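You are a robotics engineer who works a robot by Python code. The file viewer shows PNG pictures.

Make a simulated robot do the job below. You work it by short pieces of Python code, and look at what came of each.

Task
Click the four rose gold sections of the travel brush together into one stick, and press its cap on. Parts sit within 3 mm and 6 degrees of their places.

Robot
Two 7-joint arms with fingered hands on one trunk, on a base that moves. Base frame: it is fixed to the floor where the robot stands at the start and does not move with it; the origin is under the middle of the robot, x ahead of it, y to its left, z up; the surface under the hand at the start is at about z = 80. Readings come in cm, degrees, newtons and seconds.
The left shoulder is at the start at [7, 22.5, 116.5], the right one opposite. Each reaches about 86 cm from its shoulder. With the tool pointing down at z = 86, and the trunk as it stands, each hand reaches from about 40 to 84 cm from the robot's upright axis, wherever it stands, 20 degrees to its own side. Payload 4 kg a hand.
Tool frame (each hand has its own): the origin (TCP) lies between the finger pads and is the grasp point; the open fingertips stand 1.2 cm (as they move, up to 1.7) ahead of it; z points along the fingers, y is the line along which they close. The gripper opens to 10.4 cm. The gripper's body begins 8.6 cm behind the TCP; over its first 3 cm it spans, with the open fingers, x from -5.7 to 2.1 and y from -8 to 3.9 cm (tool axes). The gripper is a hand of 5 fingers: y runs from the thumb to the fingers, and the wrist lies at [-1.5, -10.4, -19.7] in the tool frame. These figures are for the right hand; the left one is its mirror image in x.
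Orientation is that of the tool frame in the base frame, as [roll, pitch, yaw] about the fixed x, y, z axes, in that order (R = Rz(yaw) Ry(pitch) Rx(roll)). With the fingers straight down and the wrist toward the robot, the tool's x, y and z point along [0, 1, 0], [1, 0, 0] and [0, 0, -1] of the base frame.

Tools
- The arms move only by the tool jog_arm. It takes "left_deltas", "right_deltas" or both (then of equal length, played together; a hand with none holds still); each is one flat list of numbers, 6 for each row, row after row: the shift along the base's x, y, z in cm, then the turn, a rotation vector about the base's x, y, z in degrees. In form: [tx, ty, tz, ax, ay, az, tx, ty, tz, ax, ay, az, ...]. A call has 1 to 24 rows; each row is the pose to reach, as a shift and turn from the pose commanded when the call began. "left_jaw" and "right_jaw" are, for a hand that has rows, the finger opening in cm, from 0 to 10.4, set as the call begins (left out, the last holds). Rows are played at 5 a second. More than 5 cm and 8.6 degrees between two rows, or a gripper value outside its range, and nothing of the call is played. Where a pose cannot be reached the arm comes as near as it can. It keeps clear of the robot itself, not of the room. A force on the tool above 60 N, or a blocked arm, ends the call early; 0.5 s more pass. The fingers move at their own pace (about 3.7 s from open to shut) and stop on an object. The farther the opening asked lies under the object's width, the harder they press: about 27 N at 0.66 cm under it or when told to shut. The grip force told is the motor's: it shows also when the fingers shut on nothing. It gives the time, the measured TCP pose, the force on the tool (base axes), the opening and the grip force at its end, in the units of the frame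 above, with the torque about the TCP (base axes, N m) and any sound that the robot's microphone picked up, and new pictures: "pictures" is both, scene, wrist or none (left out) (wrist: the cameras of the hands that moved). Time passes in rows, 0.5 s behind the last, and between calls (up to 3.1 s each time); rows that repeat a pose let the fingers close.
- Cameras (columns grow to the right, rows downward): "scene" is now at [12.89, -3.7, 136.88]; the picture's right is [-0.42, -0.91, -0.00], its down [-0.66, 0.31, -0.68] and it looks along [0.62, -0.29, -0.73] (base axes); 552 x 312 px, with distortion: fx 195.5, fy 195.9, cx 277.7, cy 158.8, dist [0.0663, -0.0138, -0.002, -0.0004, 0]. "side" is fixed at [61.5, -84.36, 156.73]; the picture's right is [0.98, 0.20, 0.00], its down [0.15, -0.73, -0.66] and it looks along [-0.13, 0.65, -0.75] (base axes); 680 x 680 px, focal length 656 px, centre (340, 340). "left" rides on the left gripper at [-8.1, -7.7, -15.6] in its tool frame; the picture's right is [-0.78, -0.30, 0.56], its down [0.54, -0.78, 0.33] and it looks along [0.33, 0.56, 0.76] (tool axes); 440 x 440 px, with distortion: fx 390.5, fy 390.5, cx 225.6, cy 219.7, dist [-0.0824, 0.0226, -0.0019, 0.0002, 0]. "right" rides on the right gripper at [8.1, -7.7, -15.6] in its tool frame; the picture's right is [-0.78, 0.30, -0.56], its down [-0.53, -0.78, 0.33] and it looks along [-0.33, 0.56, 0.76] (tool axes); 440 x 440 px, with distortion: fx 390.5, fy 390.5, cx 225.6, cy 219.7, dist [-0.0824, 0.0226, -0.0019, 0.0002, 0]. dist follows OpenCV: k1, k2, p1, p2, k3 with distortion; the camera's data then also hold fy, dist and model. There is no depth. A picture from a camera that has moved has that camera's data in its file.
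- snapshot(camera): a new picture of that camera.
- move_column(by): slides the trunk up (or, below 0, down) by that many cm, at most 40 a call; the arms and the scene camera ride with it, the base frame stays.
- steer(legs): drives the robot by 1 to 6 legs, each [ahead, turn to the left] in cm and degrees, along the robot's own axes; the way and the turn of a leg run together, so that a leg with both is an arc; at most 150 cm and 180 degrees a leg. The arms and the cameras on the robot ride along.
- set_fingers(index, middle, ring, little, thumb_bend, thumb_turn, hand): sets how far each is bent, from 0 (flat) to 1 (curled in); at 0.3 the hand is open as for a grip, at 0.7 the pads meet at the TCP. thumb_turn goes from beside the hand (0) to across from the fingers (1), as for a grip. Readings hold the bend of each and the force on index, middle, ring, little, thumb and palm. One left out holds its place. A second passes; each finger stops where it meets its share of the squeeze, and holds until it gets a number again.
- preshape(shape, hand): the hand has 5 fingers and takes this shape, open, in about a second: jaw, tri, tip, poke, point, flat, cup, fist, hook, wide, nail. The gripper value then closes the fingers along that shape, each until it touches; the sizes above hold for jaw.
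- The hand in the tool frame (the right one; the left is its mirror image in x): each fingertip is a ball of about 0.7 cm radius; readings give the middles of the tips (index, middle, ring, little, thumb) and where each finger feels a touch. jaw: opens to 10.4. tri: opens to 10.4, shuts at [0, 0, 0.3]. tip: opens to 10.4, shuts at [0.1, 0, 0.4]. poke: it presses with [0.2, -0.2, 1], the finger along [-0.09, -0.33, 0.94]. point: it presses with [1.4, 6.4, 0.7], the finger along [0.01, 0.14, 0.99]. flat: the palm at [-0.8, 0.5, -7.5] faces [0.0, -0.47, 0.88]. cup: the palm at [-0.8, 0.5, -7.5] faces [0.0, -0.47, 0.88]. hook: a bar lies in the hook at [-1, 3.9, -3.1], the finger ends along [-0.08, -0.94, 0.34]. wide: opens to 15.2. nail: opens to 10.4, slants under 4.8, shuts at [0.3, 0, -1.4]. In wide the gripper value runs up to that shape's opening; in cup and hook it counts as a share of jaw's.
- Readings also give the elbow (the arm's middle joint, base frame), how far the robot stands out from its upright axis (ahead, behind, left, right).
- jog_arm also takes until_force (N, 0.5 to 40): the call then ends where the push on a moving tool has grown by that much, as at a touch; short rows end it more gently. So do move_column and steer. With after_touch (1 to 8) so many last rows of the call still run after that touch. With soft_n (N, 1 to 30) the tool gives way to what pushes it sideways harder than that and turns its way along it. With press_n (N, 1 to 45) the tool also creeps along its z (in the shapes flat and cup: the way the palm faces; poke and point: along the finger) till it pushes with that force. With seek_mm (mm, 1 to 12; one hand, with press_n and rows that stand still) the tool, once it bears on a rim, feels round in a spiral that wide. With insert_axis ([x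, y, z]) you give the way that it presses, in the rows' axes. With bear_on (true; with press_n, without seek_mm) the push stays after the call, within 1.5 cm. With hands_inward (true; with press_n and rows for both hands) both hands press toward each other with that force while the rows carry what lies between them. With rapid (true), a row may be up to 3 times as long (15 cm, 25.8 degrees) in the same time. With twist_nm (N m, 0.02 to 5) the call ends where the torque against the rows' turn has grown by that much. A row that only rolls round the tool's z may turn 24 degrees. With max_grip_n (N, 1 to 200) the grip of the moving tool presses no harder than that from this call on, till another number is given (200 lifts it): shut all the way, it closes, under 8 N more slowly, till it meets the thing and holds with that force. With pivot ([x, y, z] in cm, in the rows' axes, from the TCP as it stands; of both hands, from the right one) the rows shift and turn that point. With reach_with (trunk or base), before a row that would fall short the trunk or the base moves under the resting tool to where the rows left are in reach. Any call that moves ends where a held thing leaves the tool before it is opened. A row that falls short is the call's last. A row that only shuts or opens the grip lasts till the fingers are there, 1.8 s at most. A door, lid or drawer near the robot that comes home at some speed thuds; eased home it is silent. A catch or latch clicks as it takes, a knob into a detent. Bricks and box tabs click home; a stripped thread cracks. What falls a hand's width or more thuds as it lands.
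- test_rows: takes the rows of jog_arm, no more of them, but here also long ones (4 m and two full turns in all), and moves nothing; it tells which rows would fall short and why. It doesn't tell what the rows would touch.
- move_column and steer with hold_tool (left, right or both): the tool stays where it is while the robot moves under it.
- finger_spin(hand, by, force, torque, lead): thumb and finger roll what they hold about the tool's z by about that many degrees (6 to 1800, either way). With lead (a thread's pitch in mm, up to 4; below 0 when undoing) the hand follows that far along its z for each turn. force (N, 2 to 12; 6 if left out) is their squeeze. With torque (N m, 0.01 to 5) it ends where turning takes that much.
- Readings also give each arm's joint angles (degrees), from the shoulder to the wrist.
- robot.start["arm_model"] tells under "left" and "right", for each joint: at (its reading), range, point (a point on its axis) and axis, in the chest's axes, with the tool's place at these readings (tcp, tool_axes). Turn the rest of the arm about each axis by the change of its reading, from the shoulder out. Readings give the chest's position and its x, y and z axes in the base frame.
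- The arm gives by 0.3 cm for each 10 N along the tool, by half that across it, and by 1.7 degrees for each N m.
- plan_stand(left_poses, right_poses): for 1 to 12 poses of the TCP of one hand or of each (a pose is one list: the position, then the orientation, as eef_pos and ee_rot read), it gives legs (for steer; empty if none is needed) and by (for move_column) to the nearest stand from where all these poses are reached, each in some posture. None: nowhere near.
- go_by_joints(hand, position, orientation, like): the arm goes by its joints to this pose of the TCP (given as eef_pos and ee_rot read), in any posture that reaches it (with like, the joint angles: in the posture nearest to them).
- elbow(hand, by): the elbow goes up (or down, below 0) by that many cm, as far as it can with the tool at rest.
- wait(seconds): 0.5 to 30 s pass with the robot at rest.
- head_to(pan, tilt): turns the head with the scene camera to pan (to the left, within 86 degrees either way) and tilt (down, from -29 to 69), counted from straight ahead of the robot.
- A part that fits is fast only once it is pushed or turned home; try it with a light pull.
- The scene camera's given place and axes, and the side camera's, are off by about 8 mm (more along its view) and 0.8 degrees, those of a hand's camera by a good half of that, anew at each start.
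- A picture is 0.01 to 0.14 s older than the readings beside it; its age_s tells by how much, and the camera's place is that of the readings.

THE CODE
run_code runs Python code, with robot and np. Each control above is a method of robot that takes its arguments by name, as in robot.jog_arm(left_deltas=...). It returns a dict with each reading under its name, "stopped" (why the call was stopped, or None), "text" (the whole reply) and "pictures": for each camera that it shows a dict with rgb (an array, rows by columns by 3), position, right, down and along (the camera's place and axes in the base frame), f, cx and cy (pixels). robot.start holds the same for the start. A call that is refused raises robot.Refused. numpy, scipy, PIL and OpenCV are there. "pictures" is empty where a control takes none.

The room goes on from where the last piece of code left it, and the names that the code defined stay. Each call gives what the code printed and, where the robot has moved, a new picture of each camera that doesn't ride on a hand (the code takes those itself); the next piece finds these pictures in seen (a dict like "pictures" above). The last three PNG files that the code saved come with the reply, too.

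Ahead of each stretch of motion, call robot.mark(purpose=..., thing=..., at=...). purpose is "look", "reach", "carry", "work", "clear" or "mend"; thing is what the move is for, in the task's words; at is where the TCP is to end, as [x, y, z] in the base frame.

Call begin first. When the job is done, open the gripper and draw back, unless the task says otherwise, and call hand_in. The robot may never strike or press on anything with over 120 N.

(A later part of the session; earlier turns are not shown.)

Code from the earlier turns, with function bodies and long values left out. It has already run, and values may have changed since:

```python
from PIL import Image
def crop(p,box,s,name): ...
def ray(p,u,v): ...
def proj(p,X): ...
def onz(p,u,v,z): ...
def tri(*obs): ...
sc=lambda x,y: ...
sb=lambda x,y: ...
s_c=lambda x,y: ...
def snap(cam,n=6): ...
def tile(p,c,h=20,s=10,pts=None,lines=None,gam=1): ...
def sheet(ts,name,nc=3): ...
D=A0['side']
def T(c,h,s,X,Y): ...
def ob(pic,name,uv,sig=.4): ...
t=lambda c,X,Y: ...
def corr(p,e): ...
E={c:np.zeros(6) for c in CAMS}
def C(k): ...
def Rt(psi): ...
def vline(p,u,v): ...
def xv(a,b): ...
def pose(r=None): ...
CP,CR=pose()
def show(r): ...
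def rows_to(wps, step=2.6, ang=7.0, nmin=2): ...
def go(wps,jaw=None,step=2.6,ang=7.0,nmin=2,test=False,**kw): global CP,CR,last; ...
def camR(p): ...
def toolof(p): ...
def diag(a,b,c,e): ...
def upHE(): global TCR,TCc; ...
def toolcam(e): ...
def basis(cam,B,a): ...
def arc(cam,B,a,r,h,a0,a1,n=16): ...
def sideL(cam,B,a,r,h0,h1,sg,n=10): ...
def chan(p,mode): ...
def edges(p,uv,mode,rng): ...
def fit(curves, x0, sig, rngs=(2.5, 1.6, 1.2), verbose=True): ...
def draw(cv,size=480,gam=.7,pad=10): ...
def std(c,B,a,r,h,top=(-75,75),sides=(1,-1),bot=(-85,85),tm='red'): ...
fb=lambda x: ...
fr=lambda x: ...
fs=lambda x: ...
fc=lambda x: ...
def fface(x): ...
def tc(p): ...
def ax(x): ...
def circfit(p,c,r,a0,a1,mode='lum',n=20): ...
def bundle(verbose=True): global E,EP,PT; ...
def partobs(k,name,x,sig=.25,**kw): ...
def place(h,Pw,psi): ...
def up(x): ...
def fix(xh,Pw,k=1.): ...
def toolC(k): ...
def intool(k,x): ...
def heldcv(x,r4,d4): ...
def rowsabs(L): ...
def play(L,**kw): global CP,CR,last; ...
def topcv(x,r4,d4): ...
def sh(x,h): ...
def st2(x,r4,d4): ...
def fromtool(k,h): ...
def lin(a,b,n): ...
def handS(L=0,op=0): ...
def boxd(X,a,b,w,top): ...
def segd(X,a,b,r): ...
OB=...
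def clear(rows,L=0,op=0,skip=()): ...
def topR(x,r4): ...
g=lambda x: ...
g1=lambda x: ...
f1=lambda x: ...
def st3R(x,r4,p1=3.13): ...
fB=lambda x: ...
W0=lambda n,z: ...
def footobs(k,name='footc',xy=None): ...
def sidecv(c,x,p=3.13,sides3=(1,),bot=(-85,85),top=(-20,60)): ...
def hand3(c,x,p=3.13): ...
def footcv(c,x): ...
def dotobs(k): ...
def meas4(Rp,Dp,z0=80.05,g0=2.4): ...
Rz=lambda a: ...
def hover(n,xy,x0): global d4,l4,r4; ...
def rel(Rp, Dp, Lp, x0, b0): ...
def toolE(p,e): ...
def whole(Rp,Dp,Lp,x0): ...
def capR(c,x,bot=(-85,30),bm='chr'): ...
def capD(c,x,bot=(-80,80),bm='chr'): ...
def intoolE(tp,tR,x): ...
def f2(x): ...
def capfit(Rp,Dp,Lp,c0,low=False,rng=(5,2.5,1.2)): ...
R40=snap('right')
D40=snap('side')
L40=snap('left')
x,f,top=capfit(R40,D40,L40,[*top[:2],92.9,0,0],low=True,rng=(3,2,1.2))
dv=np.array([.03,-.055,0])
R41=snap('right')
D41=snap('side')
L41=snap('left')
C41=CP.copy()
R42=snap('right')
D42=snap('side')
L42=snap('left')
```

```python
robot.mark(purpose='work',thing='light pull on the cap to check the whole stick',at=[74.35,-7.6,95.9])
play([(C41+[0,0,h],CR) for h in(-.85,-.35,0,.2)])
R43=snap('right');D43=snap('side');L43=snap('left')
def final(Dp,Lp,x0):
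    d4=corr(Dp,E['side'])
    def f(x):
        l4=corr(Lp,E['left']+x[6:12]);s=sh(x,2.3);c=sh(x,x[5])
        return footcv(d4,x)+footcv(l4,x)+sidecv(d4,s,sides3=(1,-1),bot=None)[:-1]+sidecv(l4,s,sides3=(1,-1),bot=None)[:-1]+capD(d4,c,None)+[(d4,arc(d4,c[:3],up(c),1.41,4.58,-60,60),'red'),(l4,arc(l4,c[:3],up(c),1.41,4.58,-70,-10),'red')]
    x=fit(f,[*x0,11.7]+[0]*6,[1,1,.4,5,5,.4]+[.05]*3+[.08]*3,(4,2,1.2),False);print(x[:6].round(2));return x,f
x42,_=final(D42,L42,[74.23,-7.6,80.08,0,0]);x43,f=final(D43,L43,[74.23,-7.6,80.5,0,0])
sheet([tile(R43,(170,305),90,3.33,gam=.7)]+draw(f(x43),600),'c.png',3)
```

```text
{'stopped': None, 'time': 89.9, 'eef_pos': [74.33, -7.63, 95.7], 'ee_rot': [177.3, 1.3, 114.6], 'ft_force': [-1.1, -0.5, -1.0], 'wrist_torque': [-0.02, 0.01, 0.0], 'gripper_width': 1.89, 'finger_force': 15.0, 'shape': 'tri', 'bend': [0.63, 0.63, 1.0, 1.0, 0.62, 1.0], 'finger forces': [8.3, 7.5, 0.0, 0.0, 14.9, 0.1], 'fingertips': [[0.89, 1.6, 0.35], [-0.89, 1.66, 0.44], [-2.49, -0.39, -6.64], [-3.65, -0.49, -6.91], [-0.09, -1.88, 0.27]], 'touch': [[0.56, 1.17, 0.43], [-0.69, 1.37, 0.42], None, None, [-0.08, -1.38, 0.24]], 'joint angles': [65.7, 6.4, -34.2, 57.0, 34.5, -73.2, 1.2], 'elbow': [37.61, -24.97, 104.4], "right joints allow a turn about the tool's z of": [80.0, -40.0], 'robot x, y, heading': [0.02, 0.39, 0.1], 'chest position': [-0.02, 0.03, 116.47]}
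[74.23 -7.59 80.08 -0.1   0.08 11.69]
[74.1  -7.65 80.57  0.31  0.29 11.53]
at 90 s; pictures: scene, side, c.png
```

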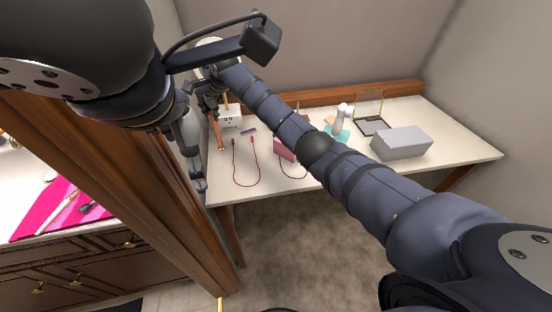

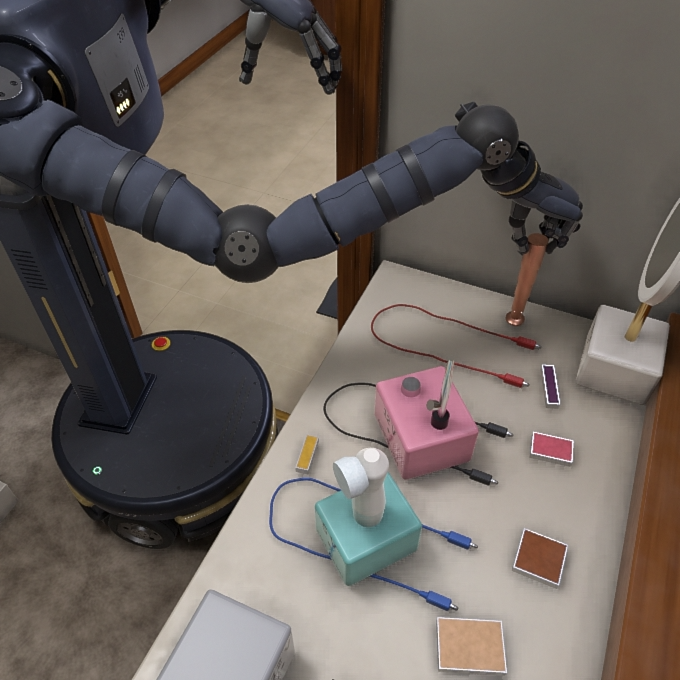

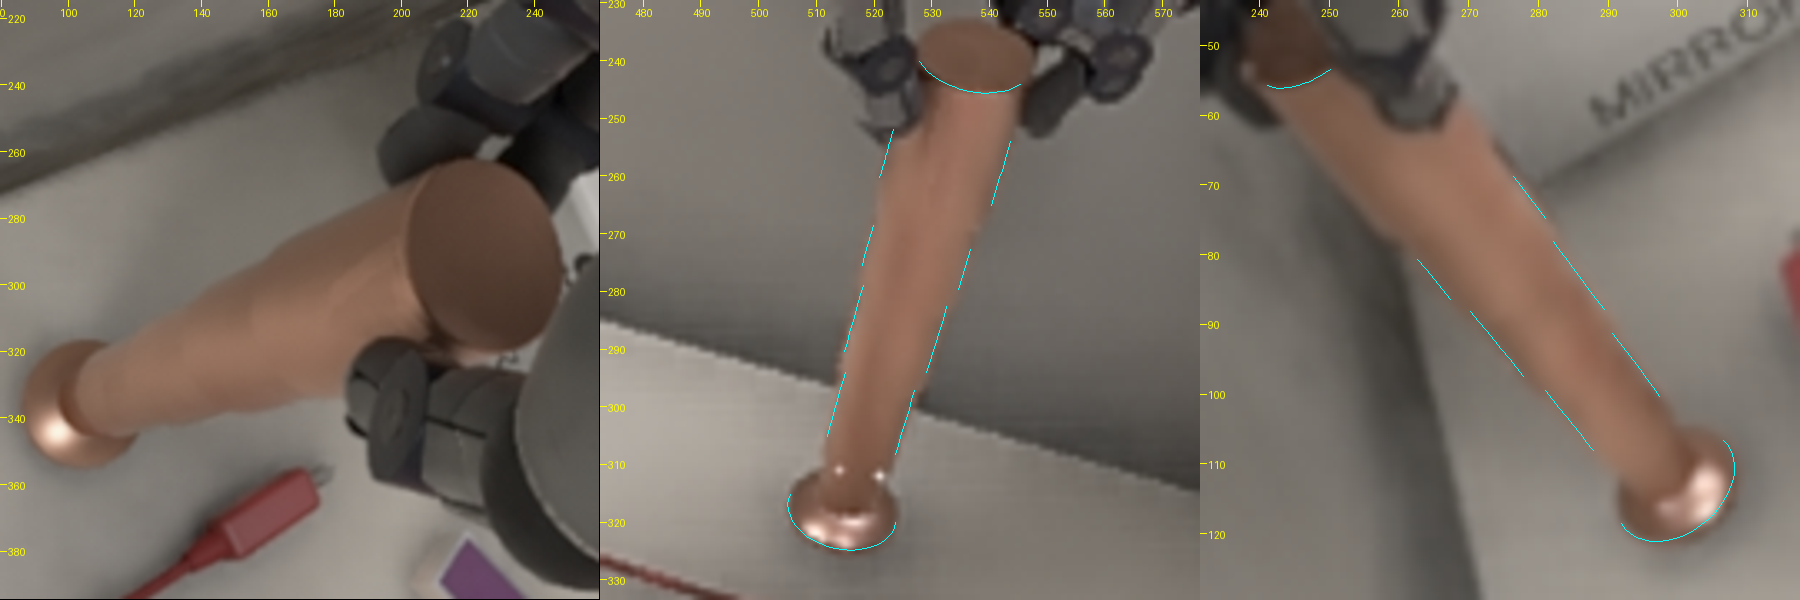

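```python
robot.mark(purpose='carry',thing='stand the finished travel brush on the desk',at=[74.35,-7.6,95.35])
play([(C41+[0,0,h],CR) for h in(0,-.18,-.32)],until_force=3)
R44=snap('right');D44=snap('side');L44=snap('left');x44,f=final(D44,L44,[74.15,-7.6,80.1,0,0])
assert x44[2]<80.3 and abs(x44[3:5]).max()<2
robot.mark(purpose='clear',thing='finished travel brush',at=[62,-18,108])
play([(CP,CR)],right_jaw=4.6)
R45=snap('right');D45=snap('side');L45=snap('left');x45,f=final(D45,L45,[74.15,-7.6,80.1,0,0])
sheet([tile(R45,(170,305),90,3.33,gam=.7)]+draw(f(x45),600),'c.png',3)
```

```text
{'stopped': None, 'time': 90.9, 'eef_pos': [74.31, -7.56, 95.43], 'ee_rot': [177.3, 1.3, 114.5], 'ft_force': [0.4, -0.5, -0.4], 'wrist_torque': [-0.03, 0.03, -0.04], 'gripper_width': 1.76, 'finger_force': 15.3, 'shape': 'tri', 'bend': [0.63, 0.63, 1.0, 1.0, 0.64, 1.0], 'finger forces': [8.9, 9.1, 0.0, 0.0, 14.8, 0.1], 'fingertips': [[0.88, 1.52, 0.41], [-0.8, 1.65, 0.41], [-2.49, -0.39, -6.64], [-3.65, -0.49, -6.91], [-0.01, -2.05, 0.3]], 'touch': [[0.64, 1.21, 0.43], [-0.49, 1.32, 0.37], None, None, [-0.13, -1.49, 0.37]], 'joint angles': [65.5, 6.4, -34.2, 56.8, 34.4, -72.7, 0.9], 'elbow': [37.63, -24.93, 104.13], "right joints allow a turn about the tool's z of": [80.0, -40.0], 'robot x, y, heading': [0.02, 0.39, 0.1], 'chest position': [-0.04, 0.03, 116.48]}
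[74.38 -7.56 80.14 -0.75 -0.55 11.67]
{'stopped': None, 'time': 92.6, 'eef_pos': [74.33, -7.62, 95.28], 'ee_rot': [177.3, 1.3, 114.5], 'ft_force': [0.3, -0.1, 0.2], 'mean force': [0.07, -0.18, 0.29], 'wrist_torque': [-0.03, -0.01, 0.0], 'gripper_width': 4.52, 'finger_force': 0.0, 'shape': 'tri', 'bend': [0.52, 0.52, 0.96, 0.97, 0.53, 1.0], 'finger forces': [0.1, 0.0, 0.1, 0.0, 0.0, 0.1], 'fingertips': [[0.85, 3.0, 0.42], [-0.93, 3.09, 0.38], [-2.52, -0.58, -5.72], [-3.61, -0.73, -6.24], [0.0, -3.12, 0.37]], 'joint angles': [65.4, 6.4, -34.2, 56.8, 34.4, -72.7, 0.9], 'elbow': [37.63, -24.93, 104.13], "right joints allow a turn about the tool's z of": [80.0, -40.0], 'robot x, y, heading': [0.02, 0.39, 0.1], 'chest position': [-0.02, 0.02, 116.48]}
[74.37 -7.57 80.12  0.02 -0.22 11.67]
at 93 s; pictures: scene, side, c.png
```

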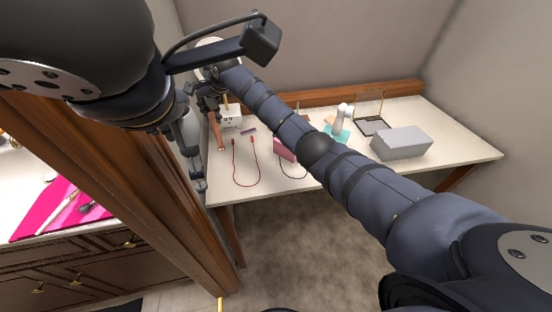

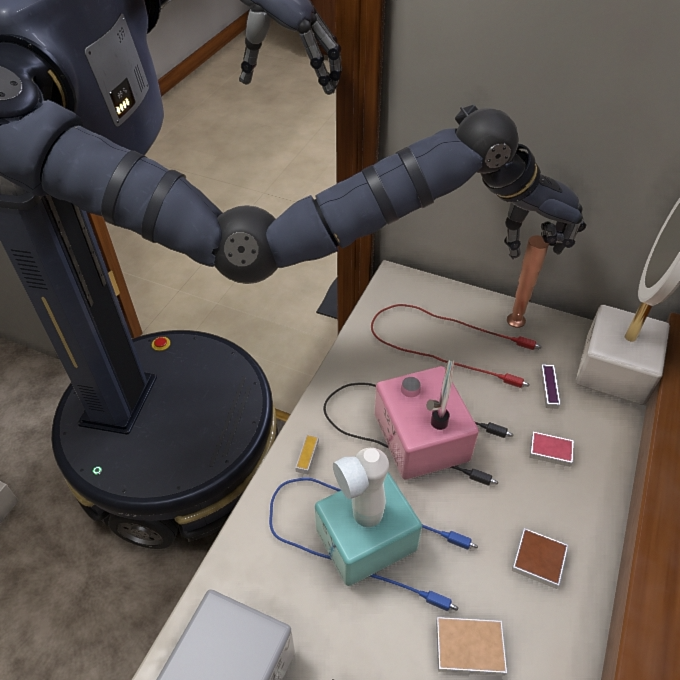

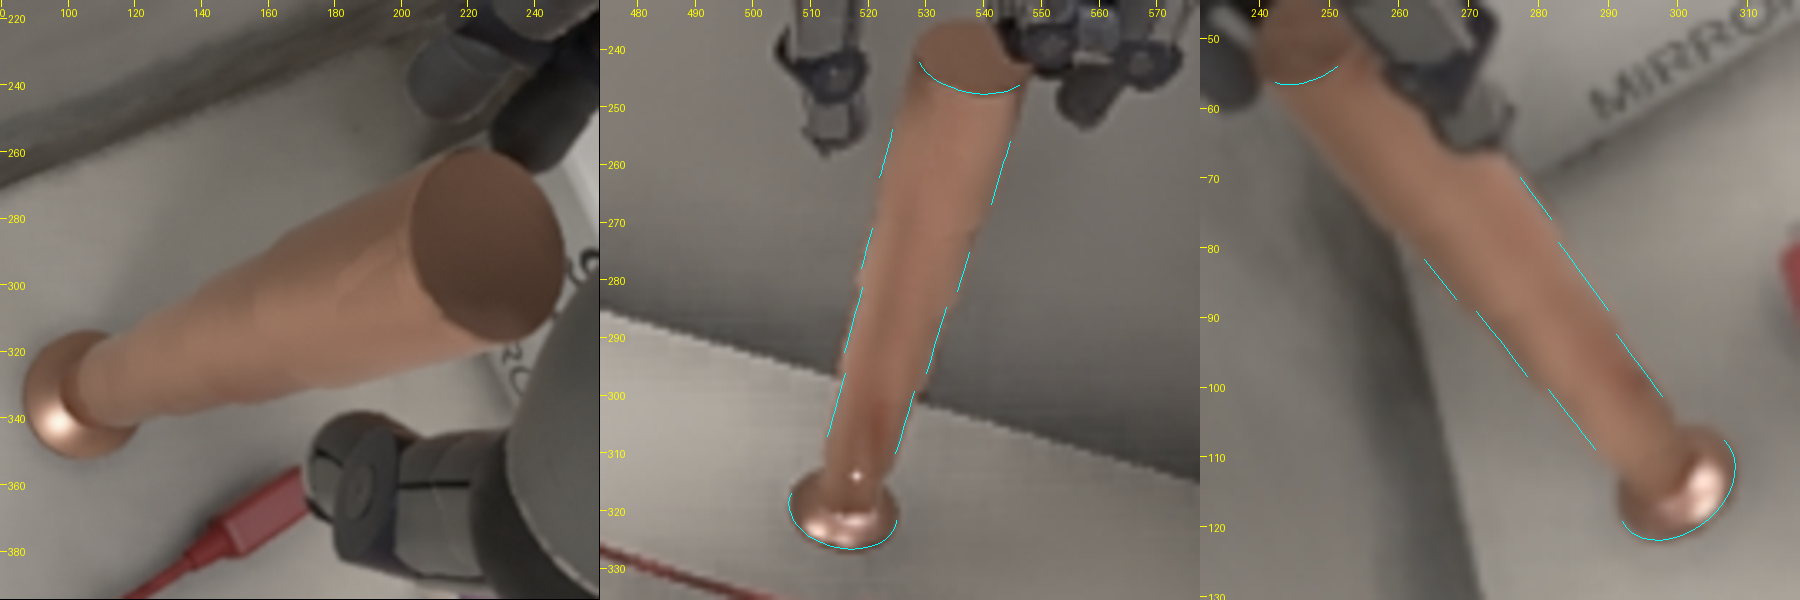

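```python
robot.mark(purpose='clear',thing='finished travel brush',at=[62,-22,109])
OB['stick']=lambda X:segd(X,[*x45[:2],80],[*x45[:2],95.6],1.42)
W=[(CP+[0,0,3.5],CR),(CP+[-1,-.9,6.8],CR),(np.array([62,-22,109.]),CR)]
clear(rows_to(W,2.2),0,1.5,skip=('cap',))
go(W,step=2.2)
D46=snap('side');L46=snap('left');x46,f=final(D46,L46,[74.37,-7.57,80.1,0,0])
sheet([tile(D46,(525,280),55,6,gam=.7),tile(L46,(270,80),55,6,gam=.7)],'a.png')
Image.fromarray(np.clip(abs(D46['rgbf']-D['rgbf'])*3,0,255).astype(np.uint8)).save('b.png')
```

```text
{'teal': 27.9, 'gray': 44.4, 'pink': 18.7, 'face': 24.7, 'air': 13.5, 'wall': 1.4, 'mirror': 7.3, 'lid': 46.0, 'stick': 0.7}
{'stopped': None, 'time': 95.9, 'eef_pos': [61.93, -22.0, 108.77], 'ee_rot': [177.2, 1.3, 114.5], 'ft_force': [0.0, -0.2, -0.2], 'wrist_torque': [-0.03, 0.05, 0.01], 'gripper_width': 4.52, 'finger_force': 0.1, 'shape': 'tri', 'bend': [0.52, 0.52, 0.95, 0.96, 0.53, 1.0], 'finger forces': [0.0, 0.0, 0.1, 0.0, 0.1, 0.0], 'fingertips': [[0.85, 3.0, 0.42], [-0.93, 3.09, 0.38], [-2.49, -0.67, -5.63], [-3.66, -0.81, -6.15], [0.0, -3.12, 0.37]], 'joint angles': [63.0, 28.7, -21.6, 93.6, 49.6, -101.2, 4.8], 'elbow': [33.85, -37.54, 104.94], "right joints allow a turn about the tool's z of": [160.0, -90.0], 'robot x, y, heading': [0.02, 0.39, 0.1], 'chest position': [-0.01, 0.02, 116.46]}
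[74.39 -7.51 80.08  0.03  0.08 11.64]
at 96 s; pictures: scene, side, a.png, b.png
```

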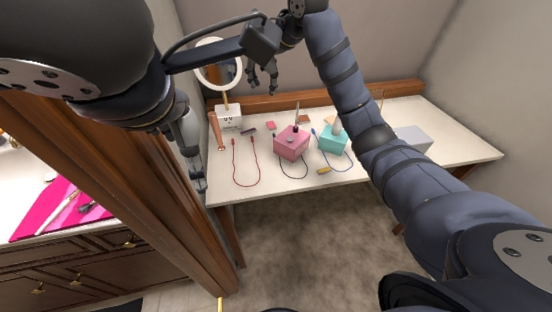

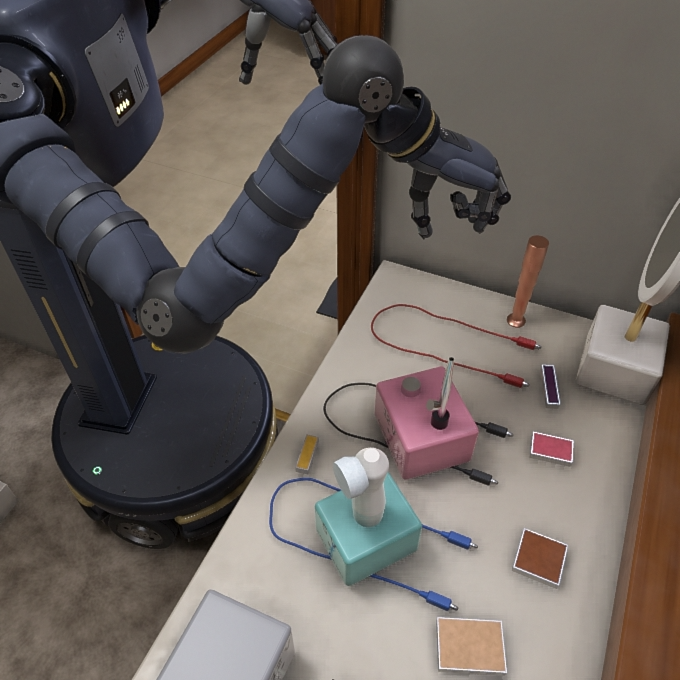

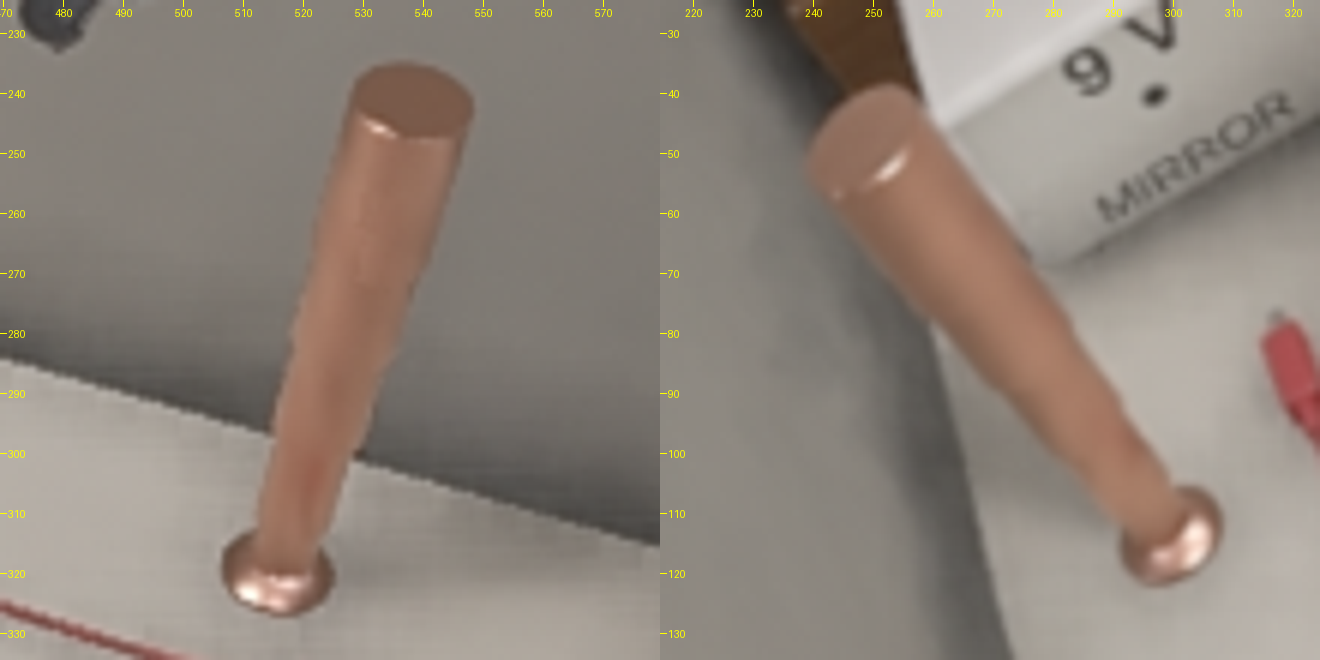

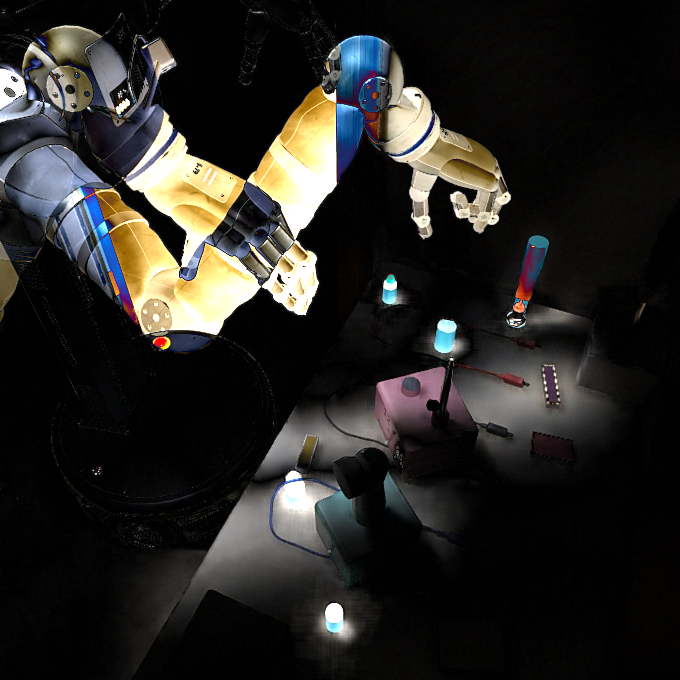

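Request:
hand_in()

```text
Handed in.
```

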